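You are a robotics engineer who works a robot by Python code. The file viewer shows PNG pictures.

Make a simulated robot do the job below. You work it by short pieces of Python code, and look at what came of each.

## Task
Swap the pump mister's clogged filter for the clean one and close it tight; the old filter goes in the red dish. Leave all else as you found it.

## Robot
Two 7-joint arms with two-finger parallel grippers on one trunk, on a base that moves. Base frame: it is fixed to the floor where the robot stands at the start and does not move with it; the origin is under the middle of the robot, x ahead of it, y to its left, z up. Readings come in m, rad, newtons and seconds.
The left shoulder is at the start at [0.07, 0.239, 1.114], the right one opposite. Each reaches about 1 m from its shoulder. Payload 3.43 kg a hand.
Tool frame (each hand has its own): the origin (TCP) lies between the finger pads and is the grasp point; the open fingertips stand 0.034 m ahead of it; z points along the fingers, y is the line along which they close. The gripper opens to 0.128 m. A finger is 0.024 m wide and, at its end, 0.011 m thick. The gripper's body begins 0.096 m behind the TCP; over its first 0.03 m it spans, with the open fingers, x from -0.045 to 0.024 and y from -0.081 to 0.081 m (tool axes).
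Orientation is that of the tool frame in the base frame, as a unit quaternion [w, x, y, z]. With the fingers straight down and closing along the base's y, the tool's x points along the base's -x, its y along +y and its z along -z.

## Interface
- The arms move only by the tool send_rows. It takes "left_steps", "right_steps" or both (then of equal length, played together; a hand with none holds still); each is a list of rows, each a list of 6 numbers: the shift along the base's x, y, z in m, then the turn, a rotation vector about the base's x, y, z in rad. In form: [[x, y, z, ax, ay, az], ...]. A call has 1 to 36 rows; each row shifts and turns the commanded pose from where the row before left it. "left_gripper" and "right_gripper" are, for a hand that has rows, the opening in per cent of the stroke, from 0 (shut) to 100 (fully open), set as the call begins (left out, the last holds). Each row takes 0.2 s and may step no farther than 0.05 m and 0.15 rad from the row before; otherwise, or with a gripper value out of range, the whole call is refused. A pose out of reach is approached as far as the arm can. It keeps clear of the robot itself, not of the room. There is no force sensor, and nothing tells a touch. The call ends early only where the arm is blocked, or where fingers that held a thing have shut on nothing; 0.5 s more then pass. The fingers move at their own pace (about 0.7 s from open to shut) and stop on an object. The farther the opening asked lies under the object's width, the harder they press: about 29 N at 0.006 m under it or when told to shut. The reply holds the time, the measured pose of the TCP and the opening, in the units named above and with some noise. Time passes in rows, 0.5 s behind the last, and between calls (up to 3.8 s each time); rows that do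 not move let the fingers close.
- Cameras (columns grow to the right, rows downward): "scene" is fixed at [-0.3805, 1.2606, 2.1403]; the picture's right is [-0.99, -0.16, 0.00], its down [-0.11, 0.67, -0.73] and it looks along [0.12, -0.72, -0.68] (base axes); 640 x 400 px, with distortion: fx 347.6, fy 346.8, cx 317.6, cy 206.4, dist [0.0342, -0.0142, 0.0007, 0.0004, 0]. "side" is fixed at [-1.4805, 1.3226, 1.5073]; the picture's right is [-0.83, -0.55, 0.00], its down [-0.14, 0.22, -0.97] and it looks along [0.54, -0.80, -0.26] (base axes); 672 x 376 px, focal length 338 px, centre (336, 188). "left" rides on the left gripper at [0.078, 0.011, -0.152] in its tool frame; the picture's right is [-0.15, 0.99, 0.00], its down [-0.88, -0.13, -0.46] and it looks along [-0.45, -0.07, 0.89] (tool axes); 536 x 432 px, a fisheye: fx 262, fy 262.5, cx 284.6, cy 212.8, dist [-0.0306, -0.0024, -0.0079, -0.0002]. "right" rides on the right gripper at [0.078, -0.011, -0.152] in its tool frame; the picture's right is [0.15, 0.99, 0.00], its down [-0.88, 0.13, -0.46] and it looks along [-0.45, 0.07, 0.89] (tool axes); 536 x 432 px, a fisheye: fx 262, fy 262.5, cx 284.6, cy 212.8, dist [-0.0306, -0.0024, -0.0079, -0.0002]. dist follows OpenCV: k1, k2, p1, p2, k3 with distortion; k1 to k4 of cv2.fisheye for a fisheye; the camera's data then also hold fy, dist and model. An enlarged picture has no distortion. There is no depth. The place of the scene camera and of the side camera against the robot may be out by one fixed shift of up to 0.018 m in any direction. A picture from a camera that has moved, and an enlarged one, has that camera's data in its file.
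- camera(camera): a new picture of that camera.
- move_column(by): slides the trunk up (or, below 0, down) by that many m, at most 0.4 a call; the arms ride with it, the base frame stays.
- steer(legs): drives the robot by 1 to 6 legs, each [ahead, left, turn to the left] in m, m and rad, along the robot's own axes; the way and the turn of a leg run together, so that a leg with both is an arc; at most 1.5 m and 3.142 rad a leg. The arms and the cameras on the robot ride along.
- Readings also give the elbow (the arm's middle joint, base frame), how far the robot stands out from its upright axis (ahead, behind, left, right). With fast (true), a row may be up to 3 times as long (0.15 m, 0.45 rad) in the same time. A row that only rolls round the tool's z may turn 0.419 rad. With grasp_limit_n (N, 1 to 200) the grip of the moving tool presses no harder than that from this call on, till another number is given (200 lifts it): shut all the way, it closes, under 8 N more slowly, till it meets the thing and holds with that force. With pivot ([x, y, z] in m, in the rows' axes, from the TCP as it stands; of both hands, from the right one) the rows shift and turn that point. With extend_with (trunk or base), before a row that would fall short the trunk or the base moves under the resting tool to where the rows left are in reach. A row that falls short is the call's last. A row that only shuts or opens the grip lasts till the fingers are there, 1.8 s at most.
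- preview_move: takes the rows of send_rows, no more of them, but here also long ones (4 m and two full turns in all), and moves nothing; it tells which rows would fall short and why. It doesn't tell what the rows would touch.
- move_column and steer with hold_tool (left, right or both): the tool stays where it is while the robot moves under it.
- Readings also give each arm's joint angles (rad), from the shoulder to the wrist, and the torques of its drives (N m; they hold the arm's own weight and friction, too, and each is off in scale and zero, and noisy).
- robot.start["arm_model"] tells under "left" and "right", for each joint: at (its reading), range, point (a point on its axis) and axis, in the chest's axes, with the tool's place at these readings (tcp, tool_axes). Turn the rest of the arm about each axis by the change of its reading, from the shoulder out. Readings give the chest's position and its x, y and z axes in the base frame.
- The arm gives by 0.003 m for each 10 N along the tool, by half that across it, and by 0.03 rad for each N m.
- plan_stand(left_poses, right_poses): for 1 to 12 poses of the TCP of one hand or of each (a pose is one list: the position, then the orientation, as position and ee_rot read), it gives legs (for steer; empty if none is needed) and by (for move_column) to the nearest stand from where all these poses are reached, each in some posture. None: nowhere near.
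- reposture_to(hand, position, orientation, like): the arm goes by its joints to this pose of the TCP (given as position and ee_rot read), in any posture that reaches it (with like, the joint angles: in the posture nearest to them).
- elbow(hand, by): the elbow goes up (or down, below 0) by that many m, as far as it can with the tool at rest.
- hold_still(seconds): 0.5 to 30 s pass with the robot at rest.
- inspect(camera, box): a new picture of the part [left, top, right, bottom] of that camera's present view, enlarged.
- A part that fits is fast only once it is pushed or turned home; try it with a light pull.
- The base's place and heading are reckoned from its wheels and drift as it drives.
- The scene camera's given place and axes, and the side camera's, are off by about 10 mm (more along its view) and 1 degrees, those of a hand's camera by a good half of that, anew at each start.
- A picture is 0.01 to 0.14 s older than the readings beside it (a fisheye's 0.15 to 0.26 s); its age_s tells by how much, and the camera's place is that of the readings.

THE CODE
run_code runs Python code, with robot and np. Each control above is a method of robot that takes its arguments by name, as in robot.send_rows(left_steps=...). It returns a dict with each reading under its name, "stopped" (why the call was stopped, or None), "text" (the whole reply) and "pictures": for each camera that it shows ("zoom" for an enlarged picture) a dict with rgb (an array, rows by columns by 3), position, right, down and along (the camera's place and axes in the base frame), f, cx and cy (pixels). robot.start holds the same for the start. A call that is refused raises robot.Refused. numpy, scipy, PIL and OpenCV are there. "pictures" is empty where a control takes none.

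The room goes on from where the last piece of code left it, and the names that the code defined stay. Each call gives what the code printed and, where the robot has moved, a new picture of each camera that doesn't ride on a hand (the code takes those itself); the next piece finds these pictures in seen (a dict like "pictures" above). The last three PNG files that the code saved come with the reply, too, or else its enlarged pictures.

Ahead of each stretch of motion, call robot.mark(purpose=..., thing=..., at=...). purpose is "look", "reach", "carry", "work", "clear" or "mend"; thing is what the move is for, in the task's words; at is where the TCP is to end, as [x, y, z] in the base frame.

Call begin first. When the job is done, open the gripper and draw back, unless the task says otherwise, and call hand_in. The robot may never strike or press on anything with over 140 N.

Request:
begin()

```text
The code runs in /workdir/runs/start0.
time: 0.0
left_position: [0.4698, 0.4159, 1.1044]
left_ee_rot: [-0.001, 0.0, 1.0, -0.001]
left_opening: 0.128
left_joint angles: [1.937, 1.176, -1.365, 1.95, 1.929, -2.012, 0.869]
left_joint torques: [17.69, -4.07, 7.92, -3.12, -0.04, 0.03, 0.06]
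left_elbow: [0.2506, 0.6254, 1.1909]
right_position: [0.361, -0.0221, 1.1111]
right_ee_rot: [-0.001, 0.0, 1.0, 0.0]
right_opening: 0.1281
right_joint angles: [1.752, 0.213, -1.002, 2.15, -1.059, 1.955, -1.052]
right_joint torques: [23.16, 1.6, 7.02, -2.65, 0.34, 0.38, -0.15]
right_elbow: [0.4843, -0.303, 1.2087]
trunk travel left (down, up): [-0.594, 0.346]
robot x, y, heading: [0.0019, 0.0022, -0.001]
stands out: [0.57, 0.299, 0.702, 0.383]
chest position: [0.0039, 0.0017, 1.1128]
chest axes: [[1.0, 0.0, -0.0035], [0.0, 1.0, -0.0016], [0.0035, 0.0016, 1.0]]
at 0 s; pictures: scene, side
```

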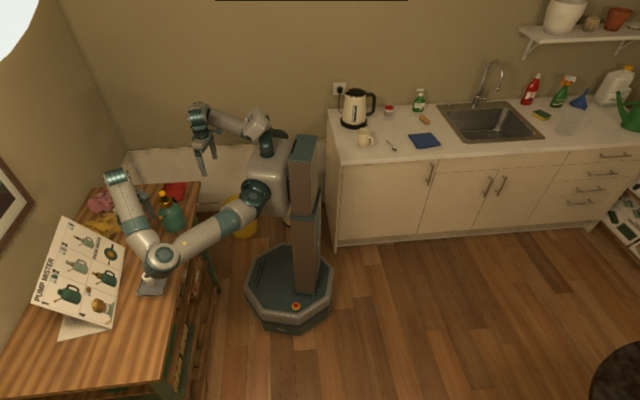

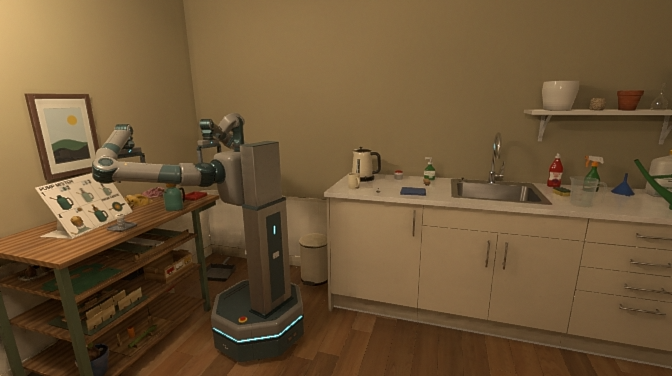

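```python
from PIL import Image
import cv2
def save(p,name,s=1):
    im=Image.fromarray(p['rgb'] if isinstance(p,dict) else p)
    if s!=1: im=im.resize((int(im.width*s),int(im.height*s)),Image.LANCZOS)
    im.save(name)
r=robot.inspect(camera='scene',box=[20,205,140,345]); save(r['pictures']['zoom'],'a.png'); print(r['text']); print({k:v for k,v in r['pictures']['zoom'].items() if k!='rgb'}, r['pictures']['zoom']['rgb'].shape)
r=robot.inspect(camera='side',box=[30,165,140,245]); save(r['pictures']['zoom'],'b.png')
r=robot.inspect(camera='scene',box=[80,165,210,265]); save(r['pictures']['zoom'],'c.png')
print(robot.start.keys()); print(robot.start['arm_model'])
```

```text
2.86 times; it has an f, cx and cy of its own
{'position': array([-0.3805,  1.2606,  2.1403]), 'right': array([-0.9868, -0.1619,  0.    ]), 'down': array([-0.1101,  0.6714, -0.7329]), 'along': array([ 0.1186, -0.7232, -0.6803]), 'f': 993.9, 'cx': 944.1, 'cy': 4.4, 'age_s': 0.031} (397, 640, 3)
dict_keys(['stopped', 'text', 'time', 'left_position', 'left_ee_rot', 'left_opening', 'left_joint angles', 'left_joint torques', 'left_elbow', 'right_position', 'right_ee_rot', 'right_opening', 'right_joint angles', 'right_joint torques', 'right_elbow', 'trunk travel left (down, up)', 'robot x, y, heading', 'stands out', 'chest position', 'chest axes', 'pictures', 'arm_model'])
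{'left': {'at': [1.93732, 1.176, -1.36467, 1.94901, 1.92807, -2.01167, 0.86882], 'range': [[-1.15192, 2.96706], [-0.40143, 2.56563], [-2.56563, 2.56563], [0.03491, 2.51327], [-2.86234, 2.86234], [-2.00713, 2.00713], [-3.00197, 3.00197]], 'point': [[0.0661, 0.1615, 0.0009], [0.0661, 0.2376, 0.001], [0.1122, 0.3562, 0.0191], [0.2448, 0.6207, 0.0781], [0.3276, 0.5696, 0.1347], [0.4607, 0.4114, 0.2328], [0.461, 0.4115, 0.1778]], 'axis': [[0.0, -1.0, -0.0016], [-0.3617, -0.0015, 0.9323], [-0.3586, -0.9228, -0.1406], [0.5301, -0.0773, -0.8444], [-0.5816, 0.6915, -0.4285], [-0.7634, -0.6459, -0.006], [-0.0059, -0.0023, 1.0]], 'slides': [False, False, False, False, False, False, False], 'tcp': [0.4621, 0.4119, -0.0032], 'tool_axes': [[-1.0, -0.0001, -0.0059], [-0.0001, 1.0, 0.0023], [0.0059, 0.0023, -1.0]]}, 'right': {'at': [1.75283, 0.21363, -1.00164, 2.14955, -1.05959, 1.95494, -1.05191], 'range': [[-1.15192, 2.96706], [-0.40143, 2.56563], [-2.56563, 2.56563], [0.03491, 2.51327], [-2.86234, 2.86234], [-2.00713, 2.00713], [-3.00197, 3.00197]], 'point': [[0.0661, -0.1651, 0.0003], [0.0661, -0.2412, 0.0002], [0.1895, -0.2685, 0.0233], [0.48, -0.3053, 0.0957], [0.4579, -0.2098, 0.151], [0.3522, -0.0256, 0.2365], [0.3526, -0.0255, 0.1815]], 'axis': [[0.0, -1.0, -0.0016], [0.1845, 0.0016, -0.9828], [0.9605, -0.2122, 0.18], [-0.2677, -0.5279, 0.806], [-0.4617, 0.8045, 0.3736], [-0.8685, -0.4956, -0.0062], [0.006, 0.002, -1.0]], 'slides': [False, False, False, False, False, False, False], 'tcp': [0.3536, -0.0252, 0.0005], 'tool_axes': [[-1.0, 0.0004, -0.006], [0.0004, 1.0, 0.002], [0.006, 0.002, -1.0]]}}
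at 0 s; pictures: a.png, b.png, c.png
```

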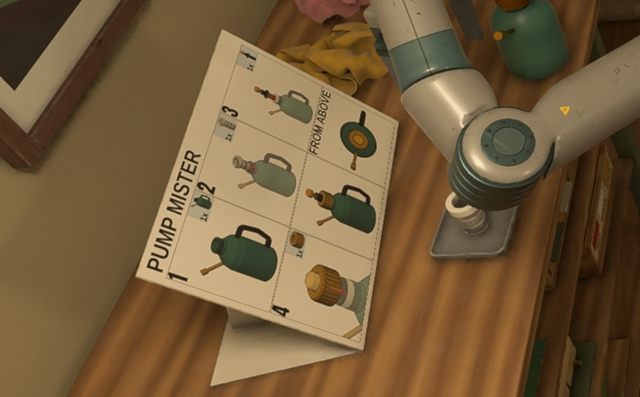

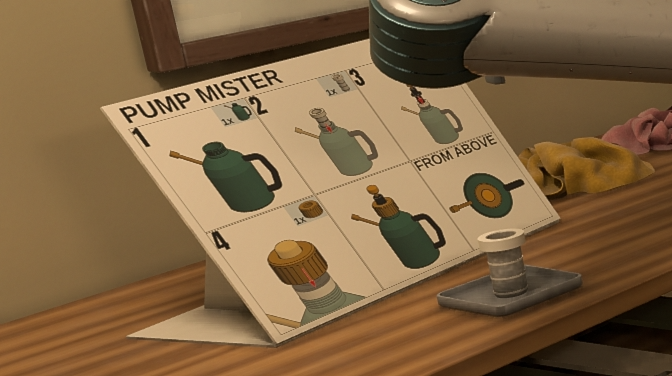

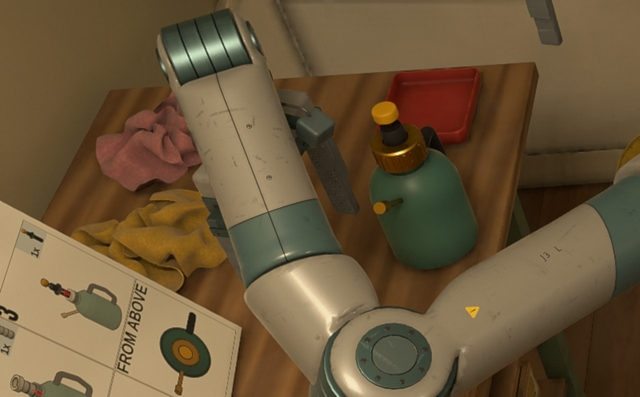

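```python
r=robot.camera(camera='left'); L0=r['pictures']['left']; save(L0,'a.png',1.6); print({k:v for k,v in L0.items() if k!='rgb'})
r=robot.camera(camera='right'); R0=r['pictures']['right'];save(R0,'b.png',1.6); print({k:v for k,v in R0.items() if k!='rgb'})
r=robot.inspect(camera='side',box=[135,170,225,225]); save(r['pictures']['zoom'],'c.png',1.5)
```

```text
{'position': array([0.3929, 0.4262, 1.2578]), 'right': array([ 1.461e-01,  9.892e-01, -2.000e-04]), 'down': array([ 0.8805, -0.1299,  0.4559]), 'along': array([ 0.451 , -0.0668, -0.89  ]), 'f': 262.0, 'cx': 284.6, 'cy': 212.8, 'fy': 262.5, 'dist': array([-0.0306, -0.0024, -0.0079, -0.0002]), 'model': 'fisheye', 'age_s': 0.187}
{'position': array([ 0.2839, -0.0337,  1.2641]), 'right': array([-0.1453,  0.9894, -0.0015]), 'down': array([0.8812, 0.1301, 0.4546]), 'along': array([ 0.45  ,  0.0647, -0.8907]), 'f': 262.0, 'cx': 284.6, 'cy': 212.8, 'fy': 262.5, 'dist': array([-0.0306, -0.0024, -0.0079, -0.0002]), 'model': 'fisheye', 'age_s': 0.189}
at 0 s; pictures: a.png, b.png, c.png
```

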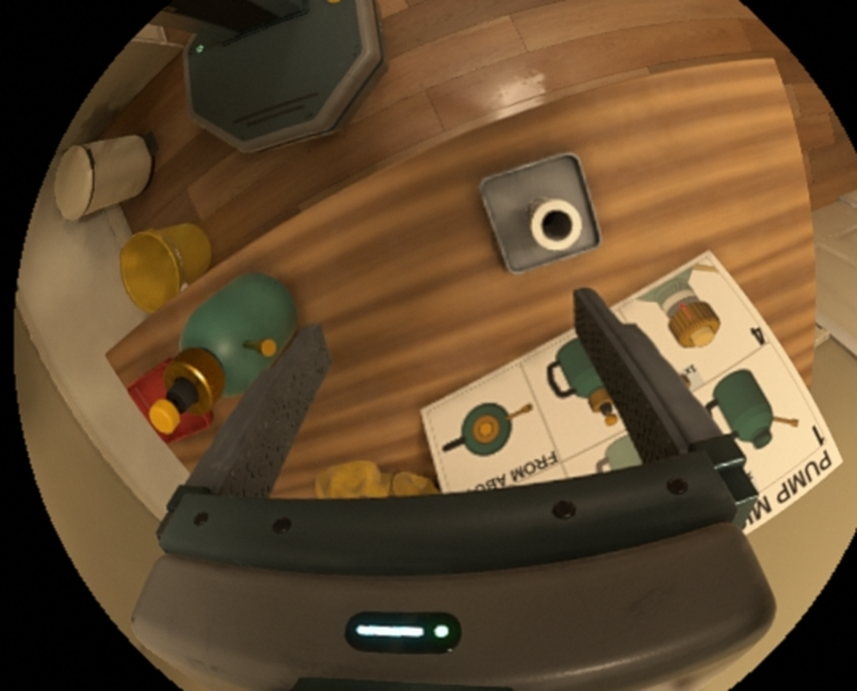

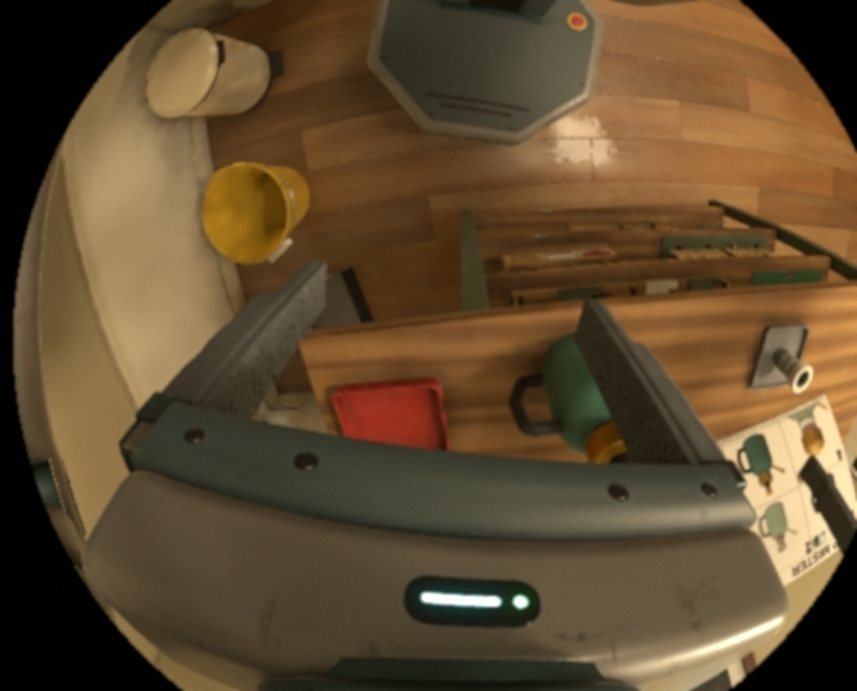

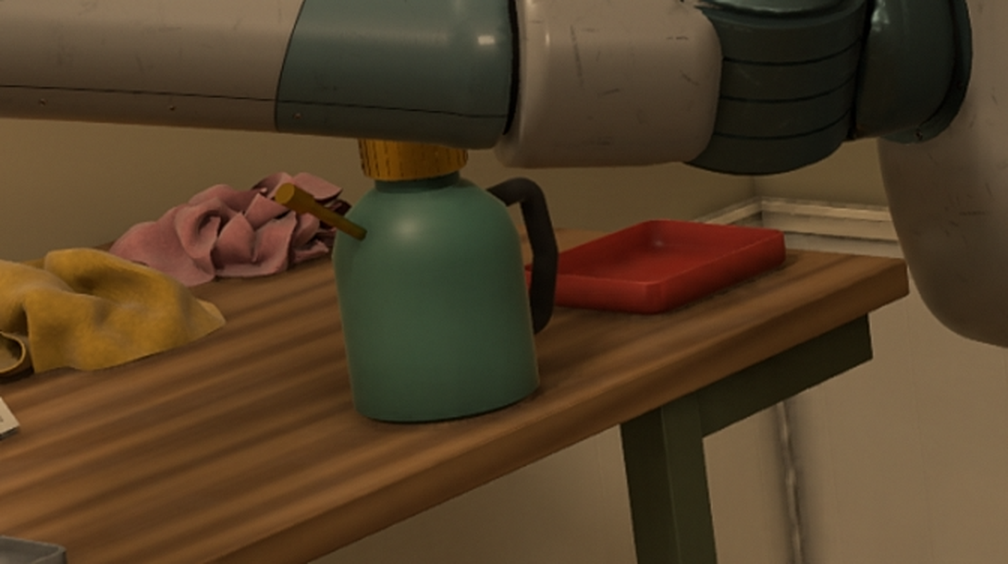

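```python
def zoom(cam,box,name=None,s=1.5,rot=0):
    r=robot.inspect(camera=cam,box=list(box)); p=r['pictures']['zoom']
    if name:
        im=Image.fromarray(p['rgb']); 
        if rot: im=im.rotate(rot,expand=True,resample=Image.BICUBIC)
        im=im.resize((int(im.width*s),int(im.height*s)),Image.LANCZOS); im.save(name)
    return p
zoom('scene',[45,212,115,280],'a.png',1.8,-70)
zoom('scene',[50,262,125,332],'b.png',1.8,-70)
zoom('side',[55,175,115,215],'c.png',1.8);
```

```text
at 0 s; pictures: a.png, b.png, c.png
```

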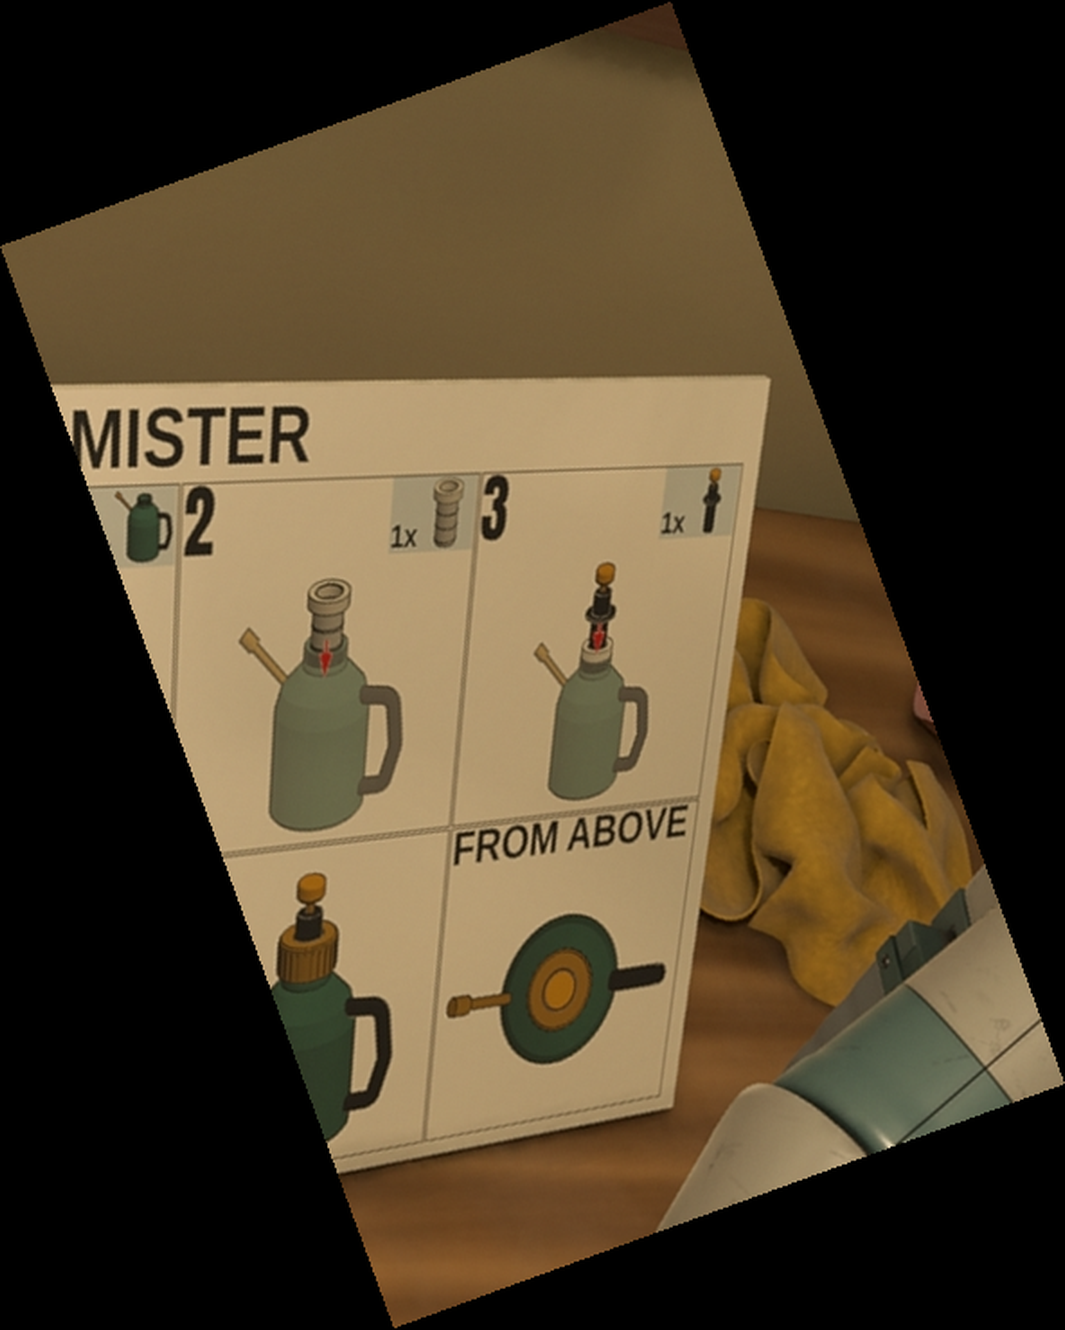

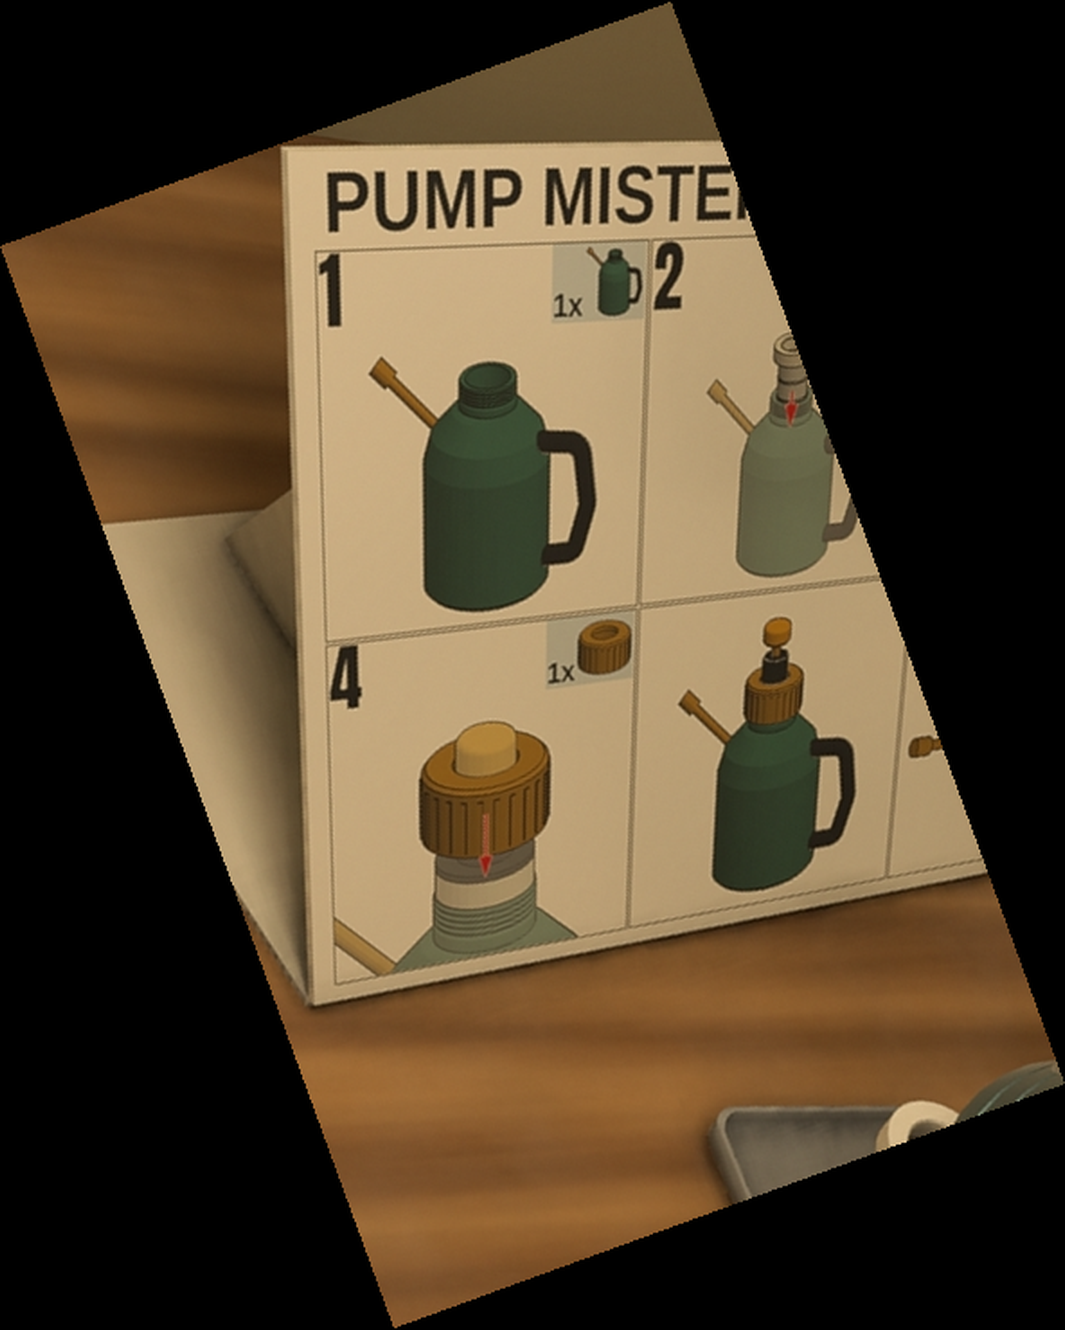

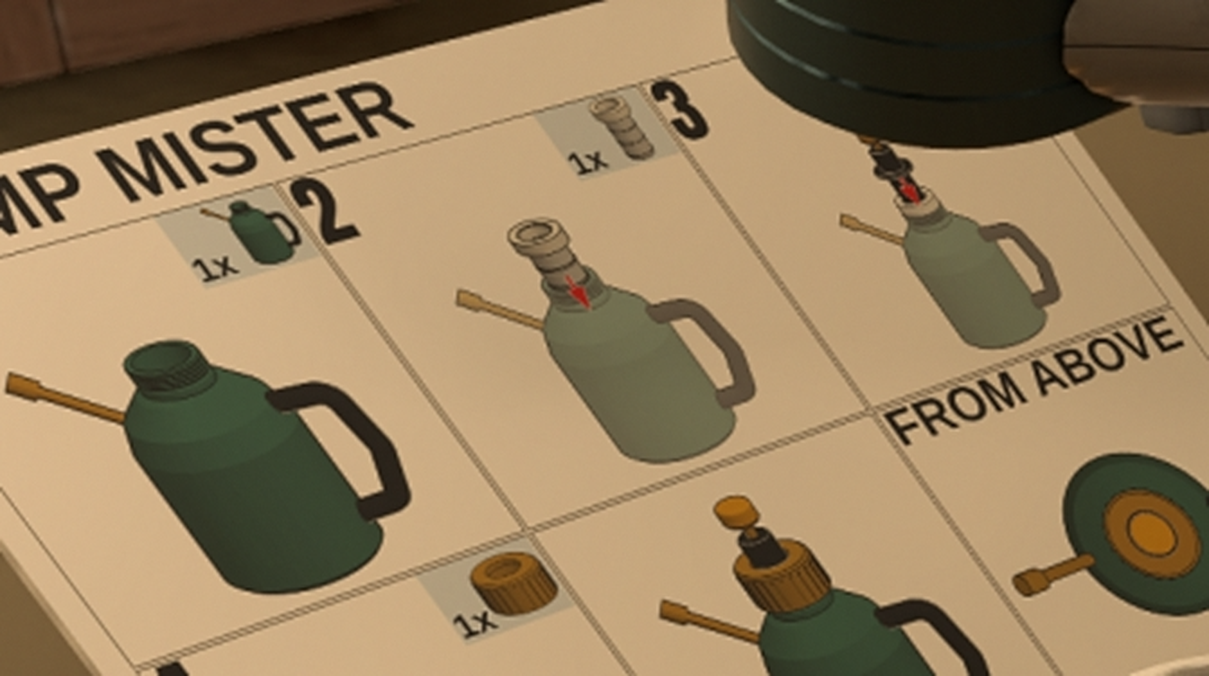

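```python
Zs=zoom('scene',[145,180,205,240],'a.png',2)
Zd=zoom('side',[150,175,210,215],'b.png',2)
Zl=zoom('left',[70,155,200,290],'c.png',2)
for p in (Zs,Zd,Zl): print({k:v for k,v in p.items() if k!='rgb'},p['rgb'].shape)
```

```text
{'position': array([-0.3805,  1.2606,  2.1403]), 'right': array([-0.9868, -0.1619,  0.    ]), 'down': array([-0.1101,  0.6714, -0.7329]), 'along': array([ 0.1186, -0.7232, -0.6803]), 'f': 2301.4, 'cx': 1258.9, 'cy': 174.8, 'age_s': 0.031} (397, 640, 3)
{'position': array([-1.4805,  1.3226,  1.5073]), 'right': array([-0.832 , -0.5548,  0.    ]), 'down': array([-0.1438,  0.2156, -0.9658]), 'along': array([ 0.5359, -0.8035, -0.2592]), 'f': 3181.3, 'cx': 1802.4, 'cy': 122.2, 'age_s': 0.033} (376, 672, 3)
{'position': array([0.3929, 0.4262, 1.2578]), 'right': array([ 1.461e-01,  9.892e-01, -2.000e-04]), 'down': array([ 0.8805, -0.1299,  0.4559]), 'along': array([ 0.451 , -0.0668, -0.89  ]), 'f': 634.9, 'cx': 749.0, 'cy': 231.7, 'age_s': 0.187} (536, 536, 3)
at 0 s; pictures: a.png, b.png, c.png
```

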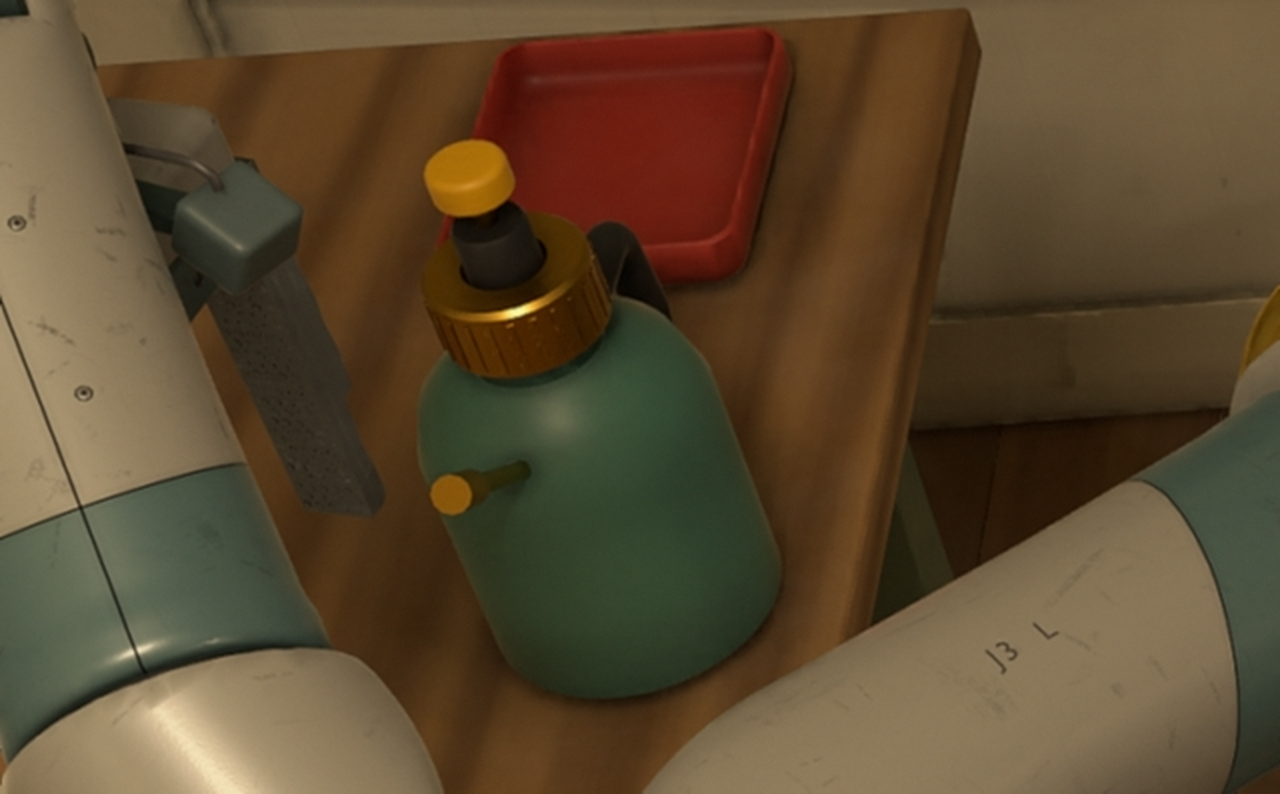

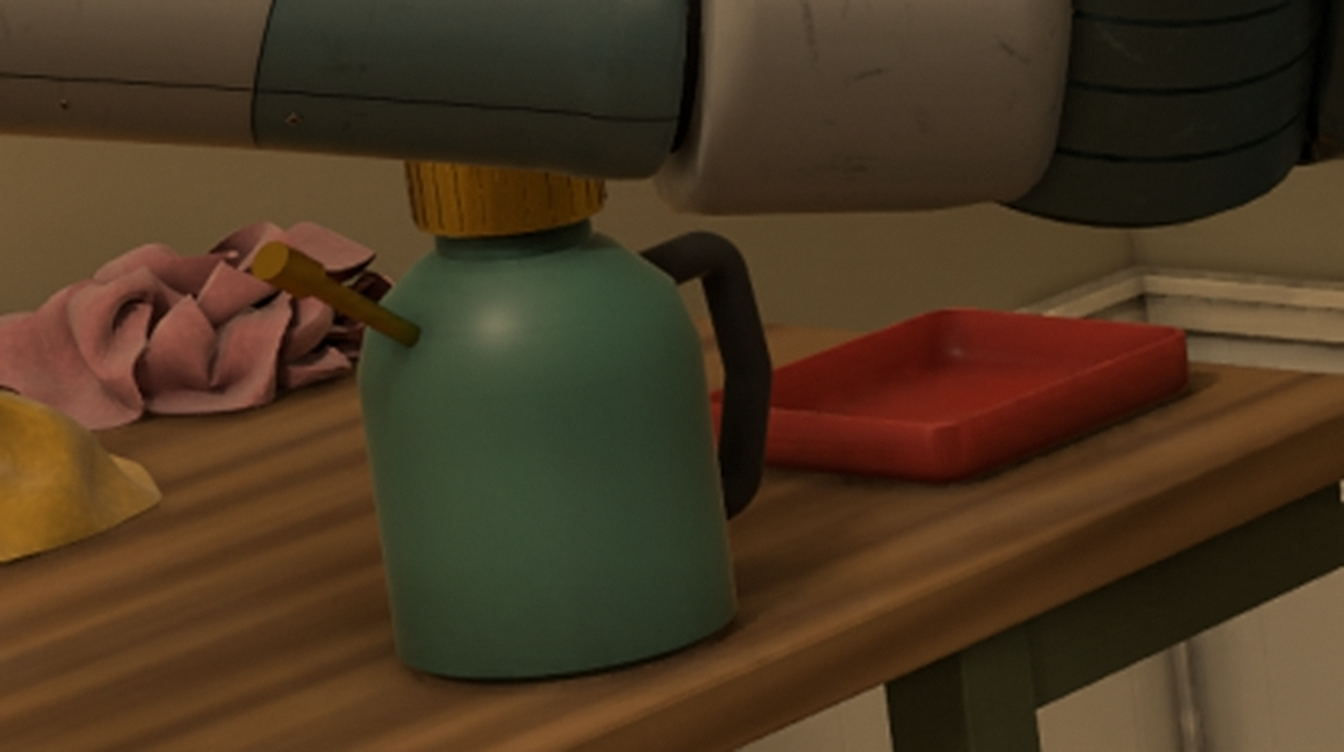

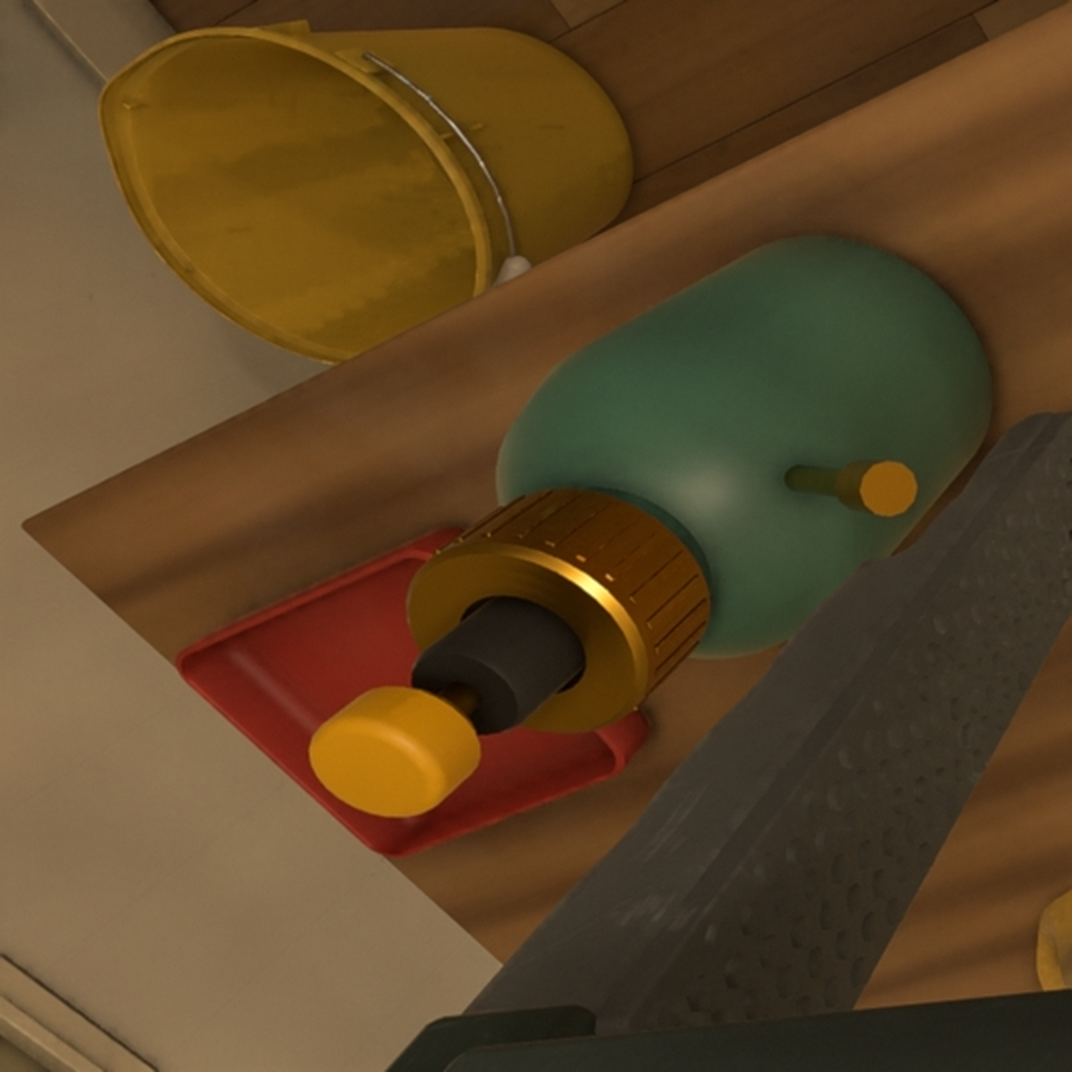

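```python
Zr=zoom('right',[180,170,400,310],'a.png',2.4)
Zr2=zoom('right',[455,190,530,265],'b.png',2)
Zl2=zoom('left',[290,85,390,185],'c.png',2)
for p in (Zr,Zr2,Zl2): print({k:v for k,v in p.items() if k!='rgb'},p['rgb'].shape)
```

```text
{'position': array([ 0.2839, -0.0337,  1.2641]), 'right': array([-0.1453,  0.9894, -0.0015]), 'down': array([0.8812, 0.1301, 0.4546]), 'along': array([ 0.45  ,  0.0647, -0.8907]), 'f': 562.7, 'cx': 252.6, 'cy': 198.7, 'age_s': 0.189} (536, 536, 3)
{'position': array([ 0.2839, -0.0337,  1.2641]), 'right': array([-0.1453,  0.9894, -0.0015]), 'down': array([0.8812, 0.1301, 0.4546]), 'along': array([ 0.45  ,  0.0647, -0.8907]), 'f': 723.7, 'cx': -562.5, 'cy': 201.0, 'age_s': 0.189} (536, 536, 3)
{'position': array([0.3929, 0.4262, 1.2578]), 'right': array([ 1.461e-01,  9.892e-01, -2.000e-04]), 'down': array([ 0.8805, -0.1299,  0.4559]), 'along': array([ 0.451 , -0.0668, -0.89  ]), 'f': 1145.4, 'cx': -15.7, 'cy': 657.5, 'age_s': 0.187} (536, 536, 3)
at 0 s; pictures: a.png, b.png, c.png
```

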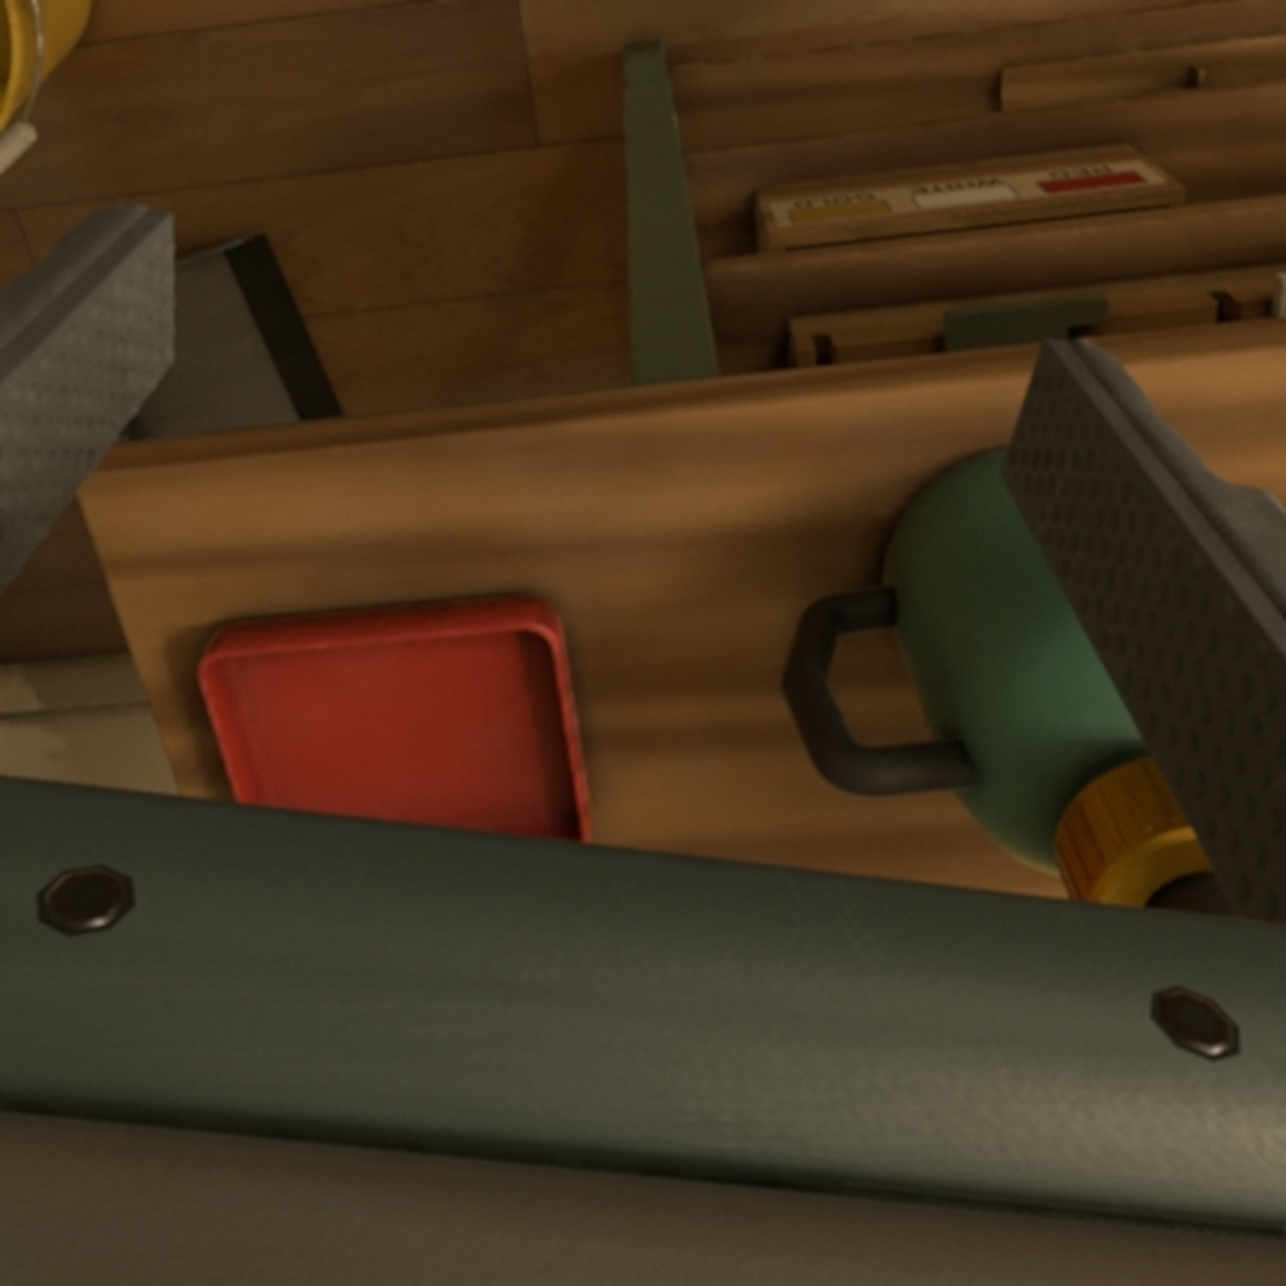

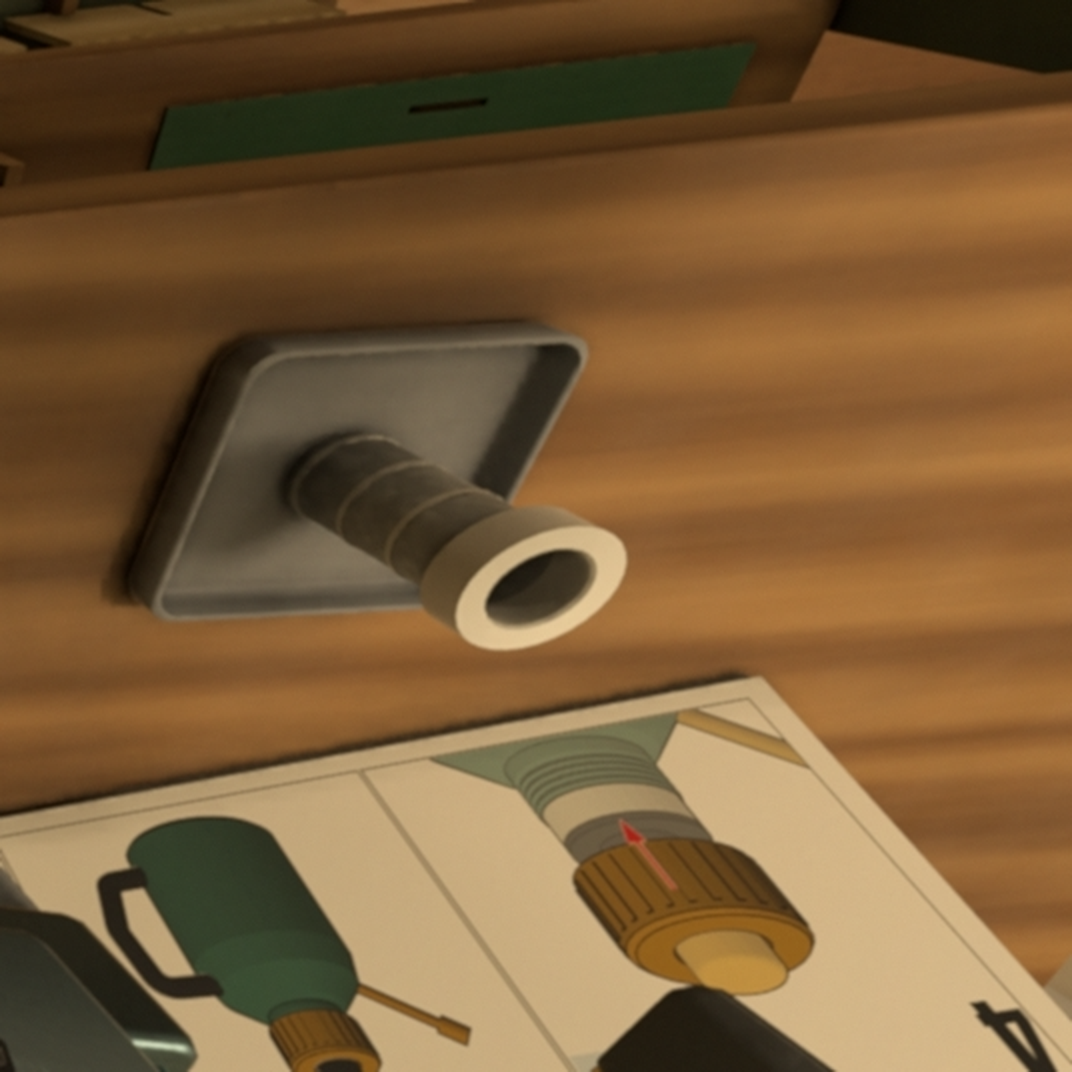

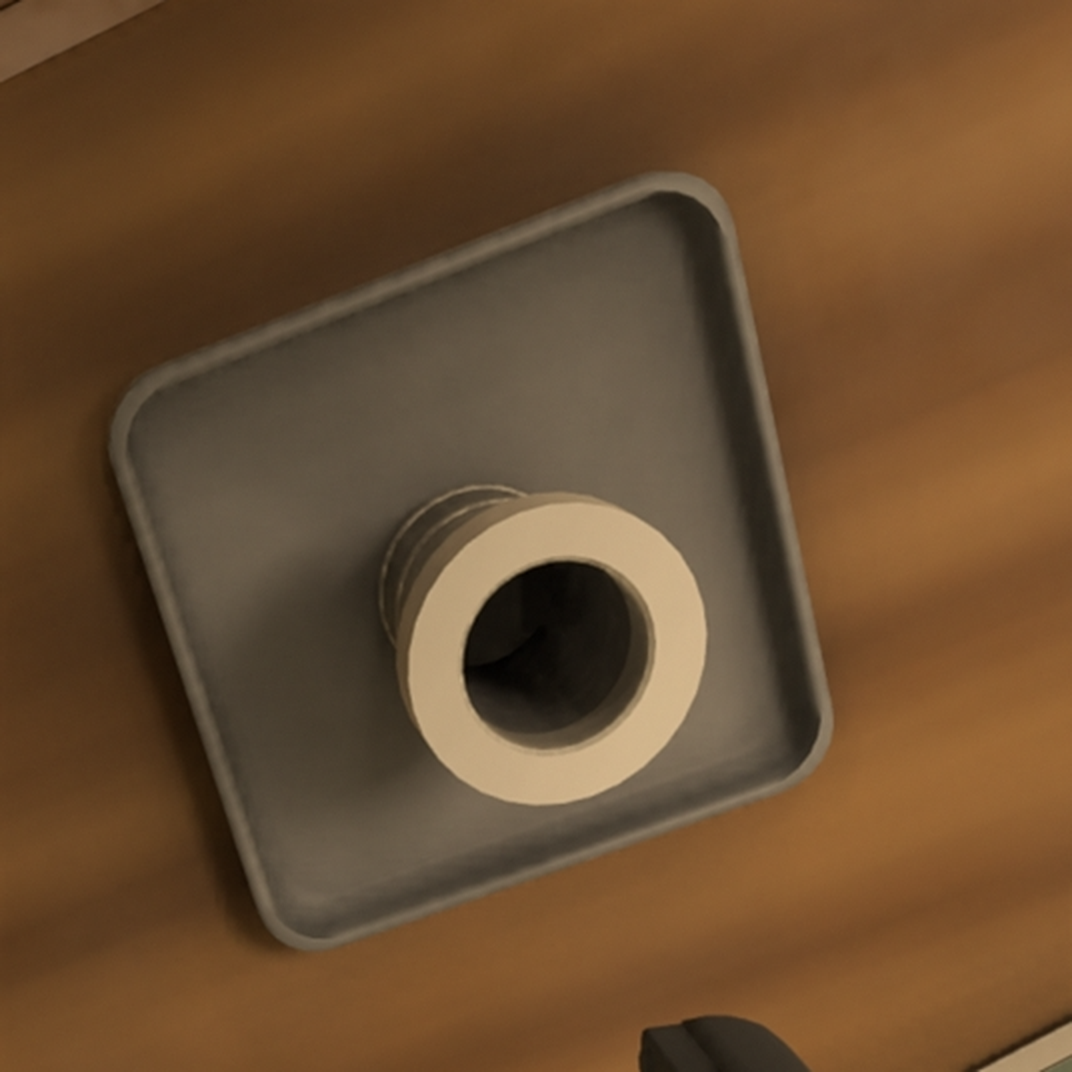

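```python
Zs2=zoom('scene',[125,255,185,315],'a.png',2)
Zd2=zoom('side',[100,208,145,238],'b.png',2)
Zl3=zoom('left',[180,30,520,330],'c.png',2)
for p in (Zs2,Zd2,Zl3): print({k:v for k,v in p.items() if k!='rgb'},p['rgb'].shape)
```

```text
{'position': array([-0.3805,  1.2606,  2.1403]), 'right': array([-0.9868, -0.1619,  0.    ]), 'down': array([-0.1101,  0.6714, -0.7329]), 'along': array([ 0.1186, -0.7232, -0.6803]), 'f': 2307.7, 'cx': 1390.5, 'cy': -320.2, 'age_s': 0.031} (397, 640, 3)
{'position': array([-1.4805,  1.3226,  1.5073]), 'right': array([-0.832 , -0.5548,  0.    ]), 'down': array([-0.1438,  0.2156, -0.9658]), 'along': array([ 0.5359, -0.8035, -0.2592]), 'f': 4241.8, 'cx': 3011.9, 'cy': -250.7, 'age_s': 0.033} (376, 672, 3)
{'position': array([0.3929, 0.4262, 1.2578]), 'right': array([ 1.461e-01,  9.892e-01, -2.000e-04]), 'down': array([ 0.8805, -0.1299,  0.4559]), 'along': array([ 0.451 , -0.0668, -0.89  ]), 'f': 183.1, 'cx': 143.2, 'cy': 392.5, 'age_s': 0.187} (536, 536, 3)
at 0 s; pictures: a.png, b.png, c.png
```

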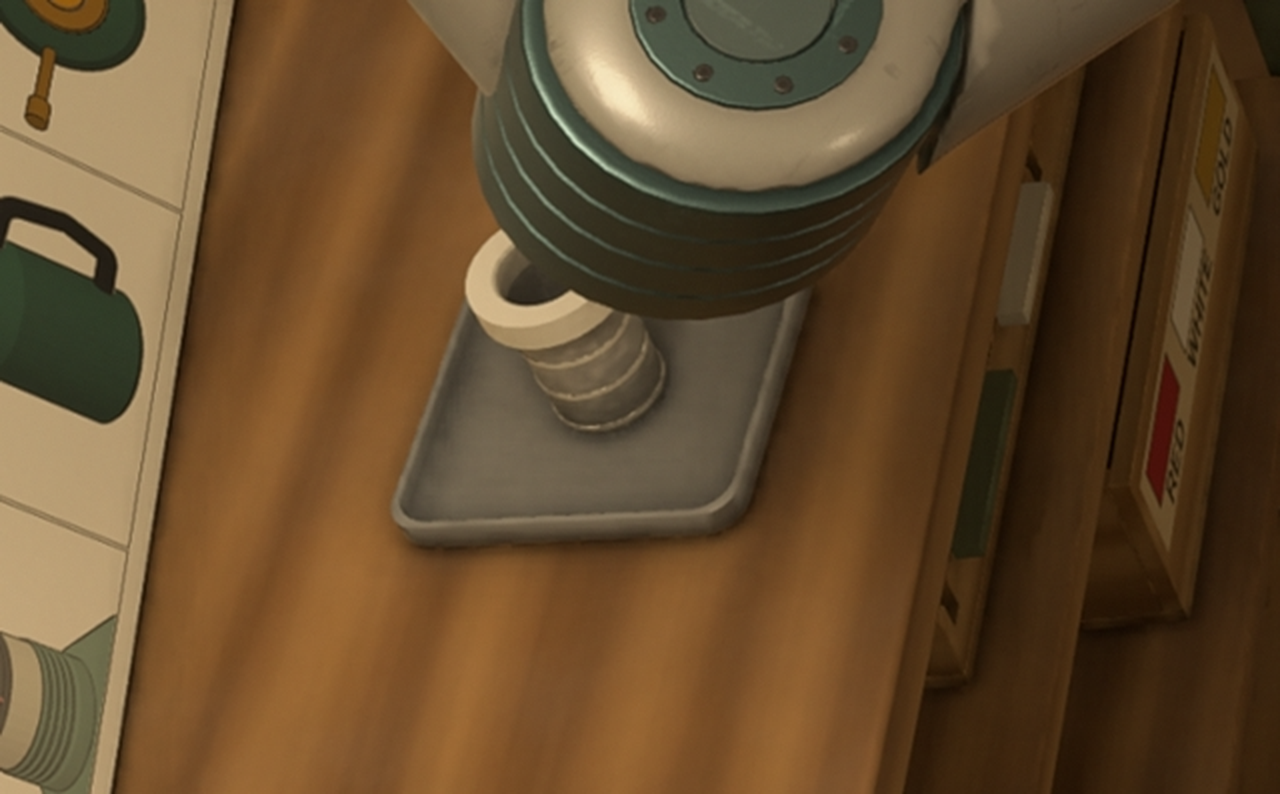

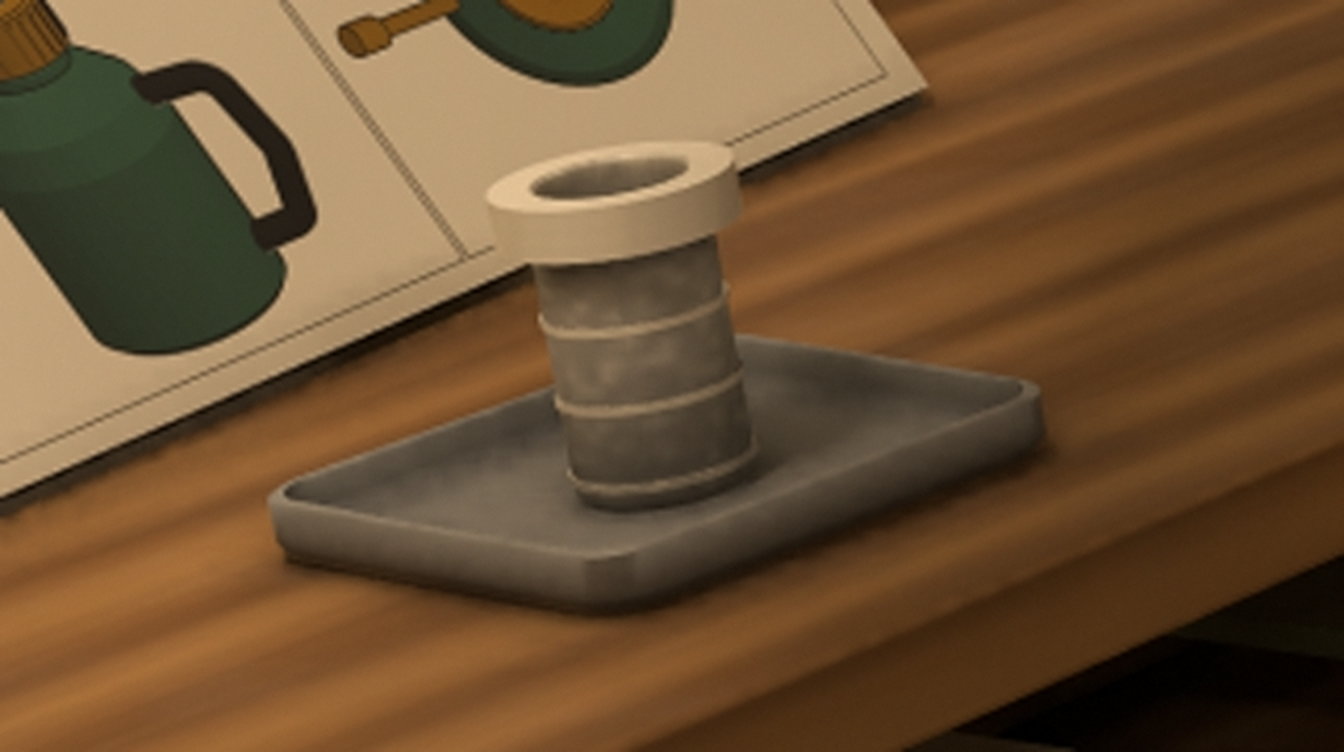

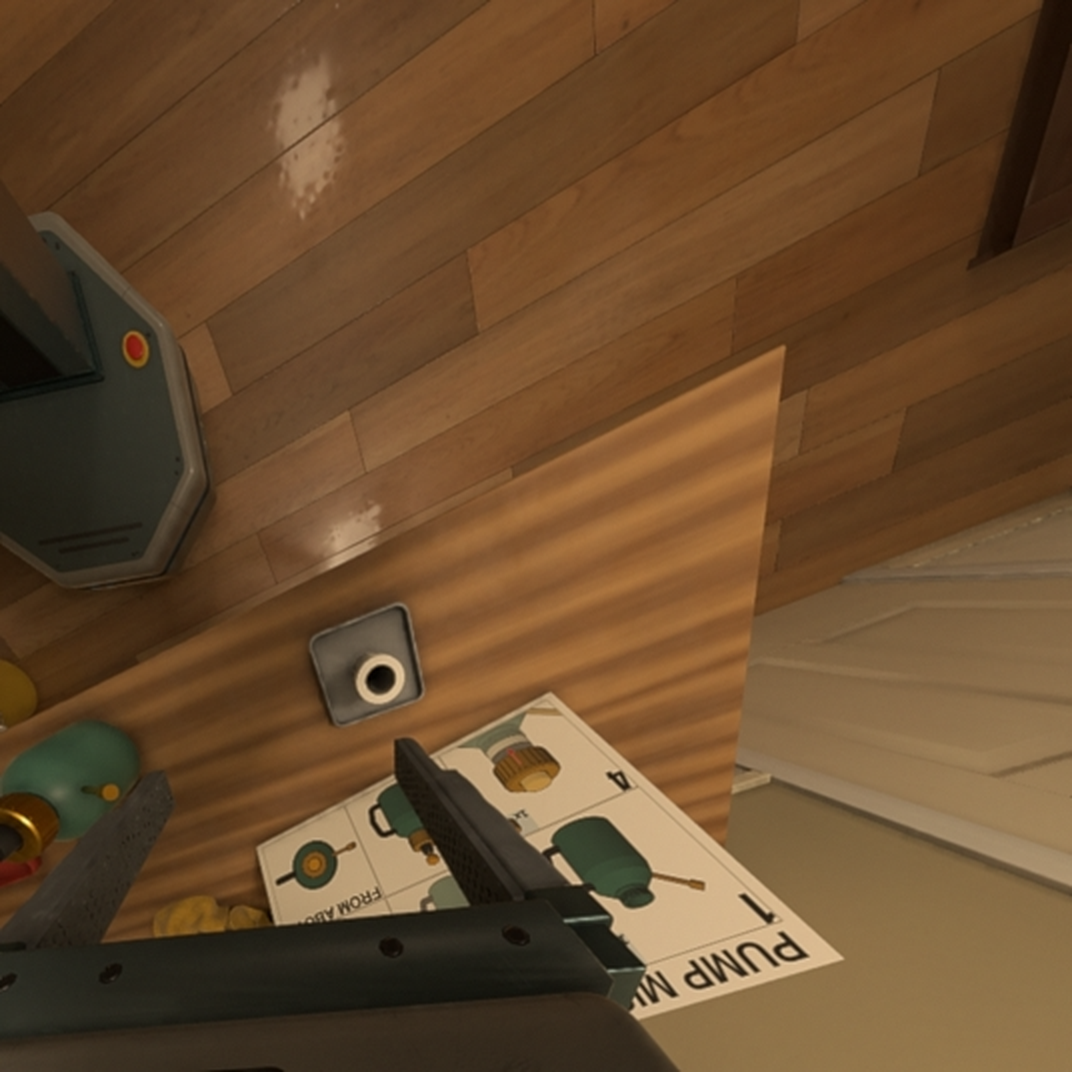

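```python
from scipy.spatial.transform import Rotation as Rot
from scipy.optimize import least_squares
np.set_printoptions(precision=4,suppress=True)
def ray(p,u,v,s=1):
    u=(u+.5)/s-.5; v=(v+.5)/s-.5
    d=p['right']*(u-p['cx'])/p['f']+p['down']*(v-p['cy'])/p['f']+p['along']
    return np.array(p['position']),d/np.linalg.norm(d)
def tri(*rays):
    A=np.zeros((3,3));b=np.zeros(3)
    for o,d in rays:
        M=np.eye(3)-np.outer(d,d);A+=M;b+=M@o
    x=np.linalg.solve(A,b)
    return x,[round(float(np.linalg.norm(np.cross(x-o,d))),4) for o,d in rays]
def onz(r,z):
    o,d=r; return o+d*(z-o[2])/d[2]
def proj(p,X,s=1):
    X=np.atleast_2d(X)-p['position']
    z=X@p['along']
    return (np.stack([X@p['right']/z*p['f']+p['cx'],X@p['down']/z*p['f']+p['cy']],1)+.5)*s-.5
print('knob',tri(ray(Zs,468,167,2),ray(Zl,374,767,2)))
print('nozzle',tri(ray(Zs,451,495,2),ray(Zl,888,488,2),ray(Zd,269,260,2)))
print('filter',tri(ray(Zl2,557,654,2),ray(Zr2,541,588,2)))
print('filter',tri(ray(Zl2,557,654,2),ray(Zr2,541,588,2),ray(Zd2,610,177,2),ray(Zs2,540,276,2)))
print('tablecorner',tri(ray(Zs,967,10,2),ray(Zl,22,525,2),ray(Zr,72,477,2.4)))
print('tablecorner',tri(ray(Zl,22,525,2),ray(Zr,72,477,2.4)))
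print('card',tri(ray(Zd2,928,88,2),ray(Zl3,257,847,2)))
print('card',tri(ray(Zr2,763,677,2),ray(Zl3,551,692,2)))
print('dish',tri(ray(Zl,180,662,2),ray(Zr,205,660,2.4),ray(Zs,778,33,2),ray(Zd,1183,330,2)))
```

```text
knob (array([0.5613, 0.1238, 1.0313]), [0.0143, 0.0143])
nozzle (array([0.5277, 0.2489, 0.9774]), [0.0217, 0.0078, 0.0182])
filter (array([0.4679, 0.5073, 0.8946]), [0.0082, 0.0082])
filter (array([0.473 , 0.5089, 0.8941]), [0.0043, 0.0128, 0.0165, 0.0189])
tablecorner (array([ 0.5498, -0.1977,  0.8351]), [0.0281, 0.0171, 0.0189])
tablecorner (array([ 0.5539, -0.2051,  0.8051]), [0.0075, 0.0075])
card (array([0.7234, 0.3374, 0.8046]), [0.0065, 0.0065])
card (array([0.5264, 0.7192, 0.8247]), [0.0089, 0.0089])
dish (array([ 0.6147, -0.145 ,  0.8466]), [0.0069, 0.018, 0.0341, 0.0175])
at 0 s; pictures: none, as the robot has not moved
```

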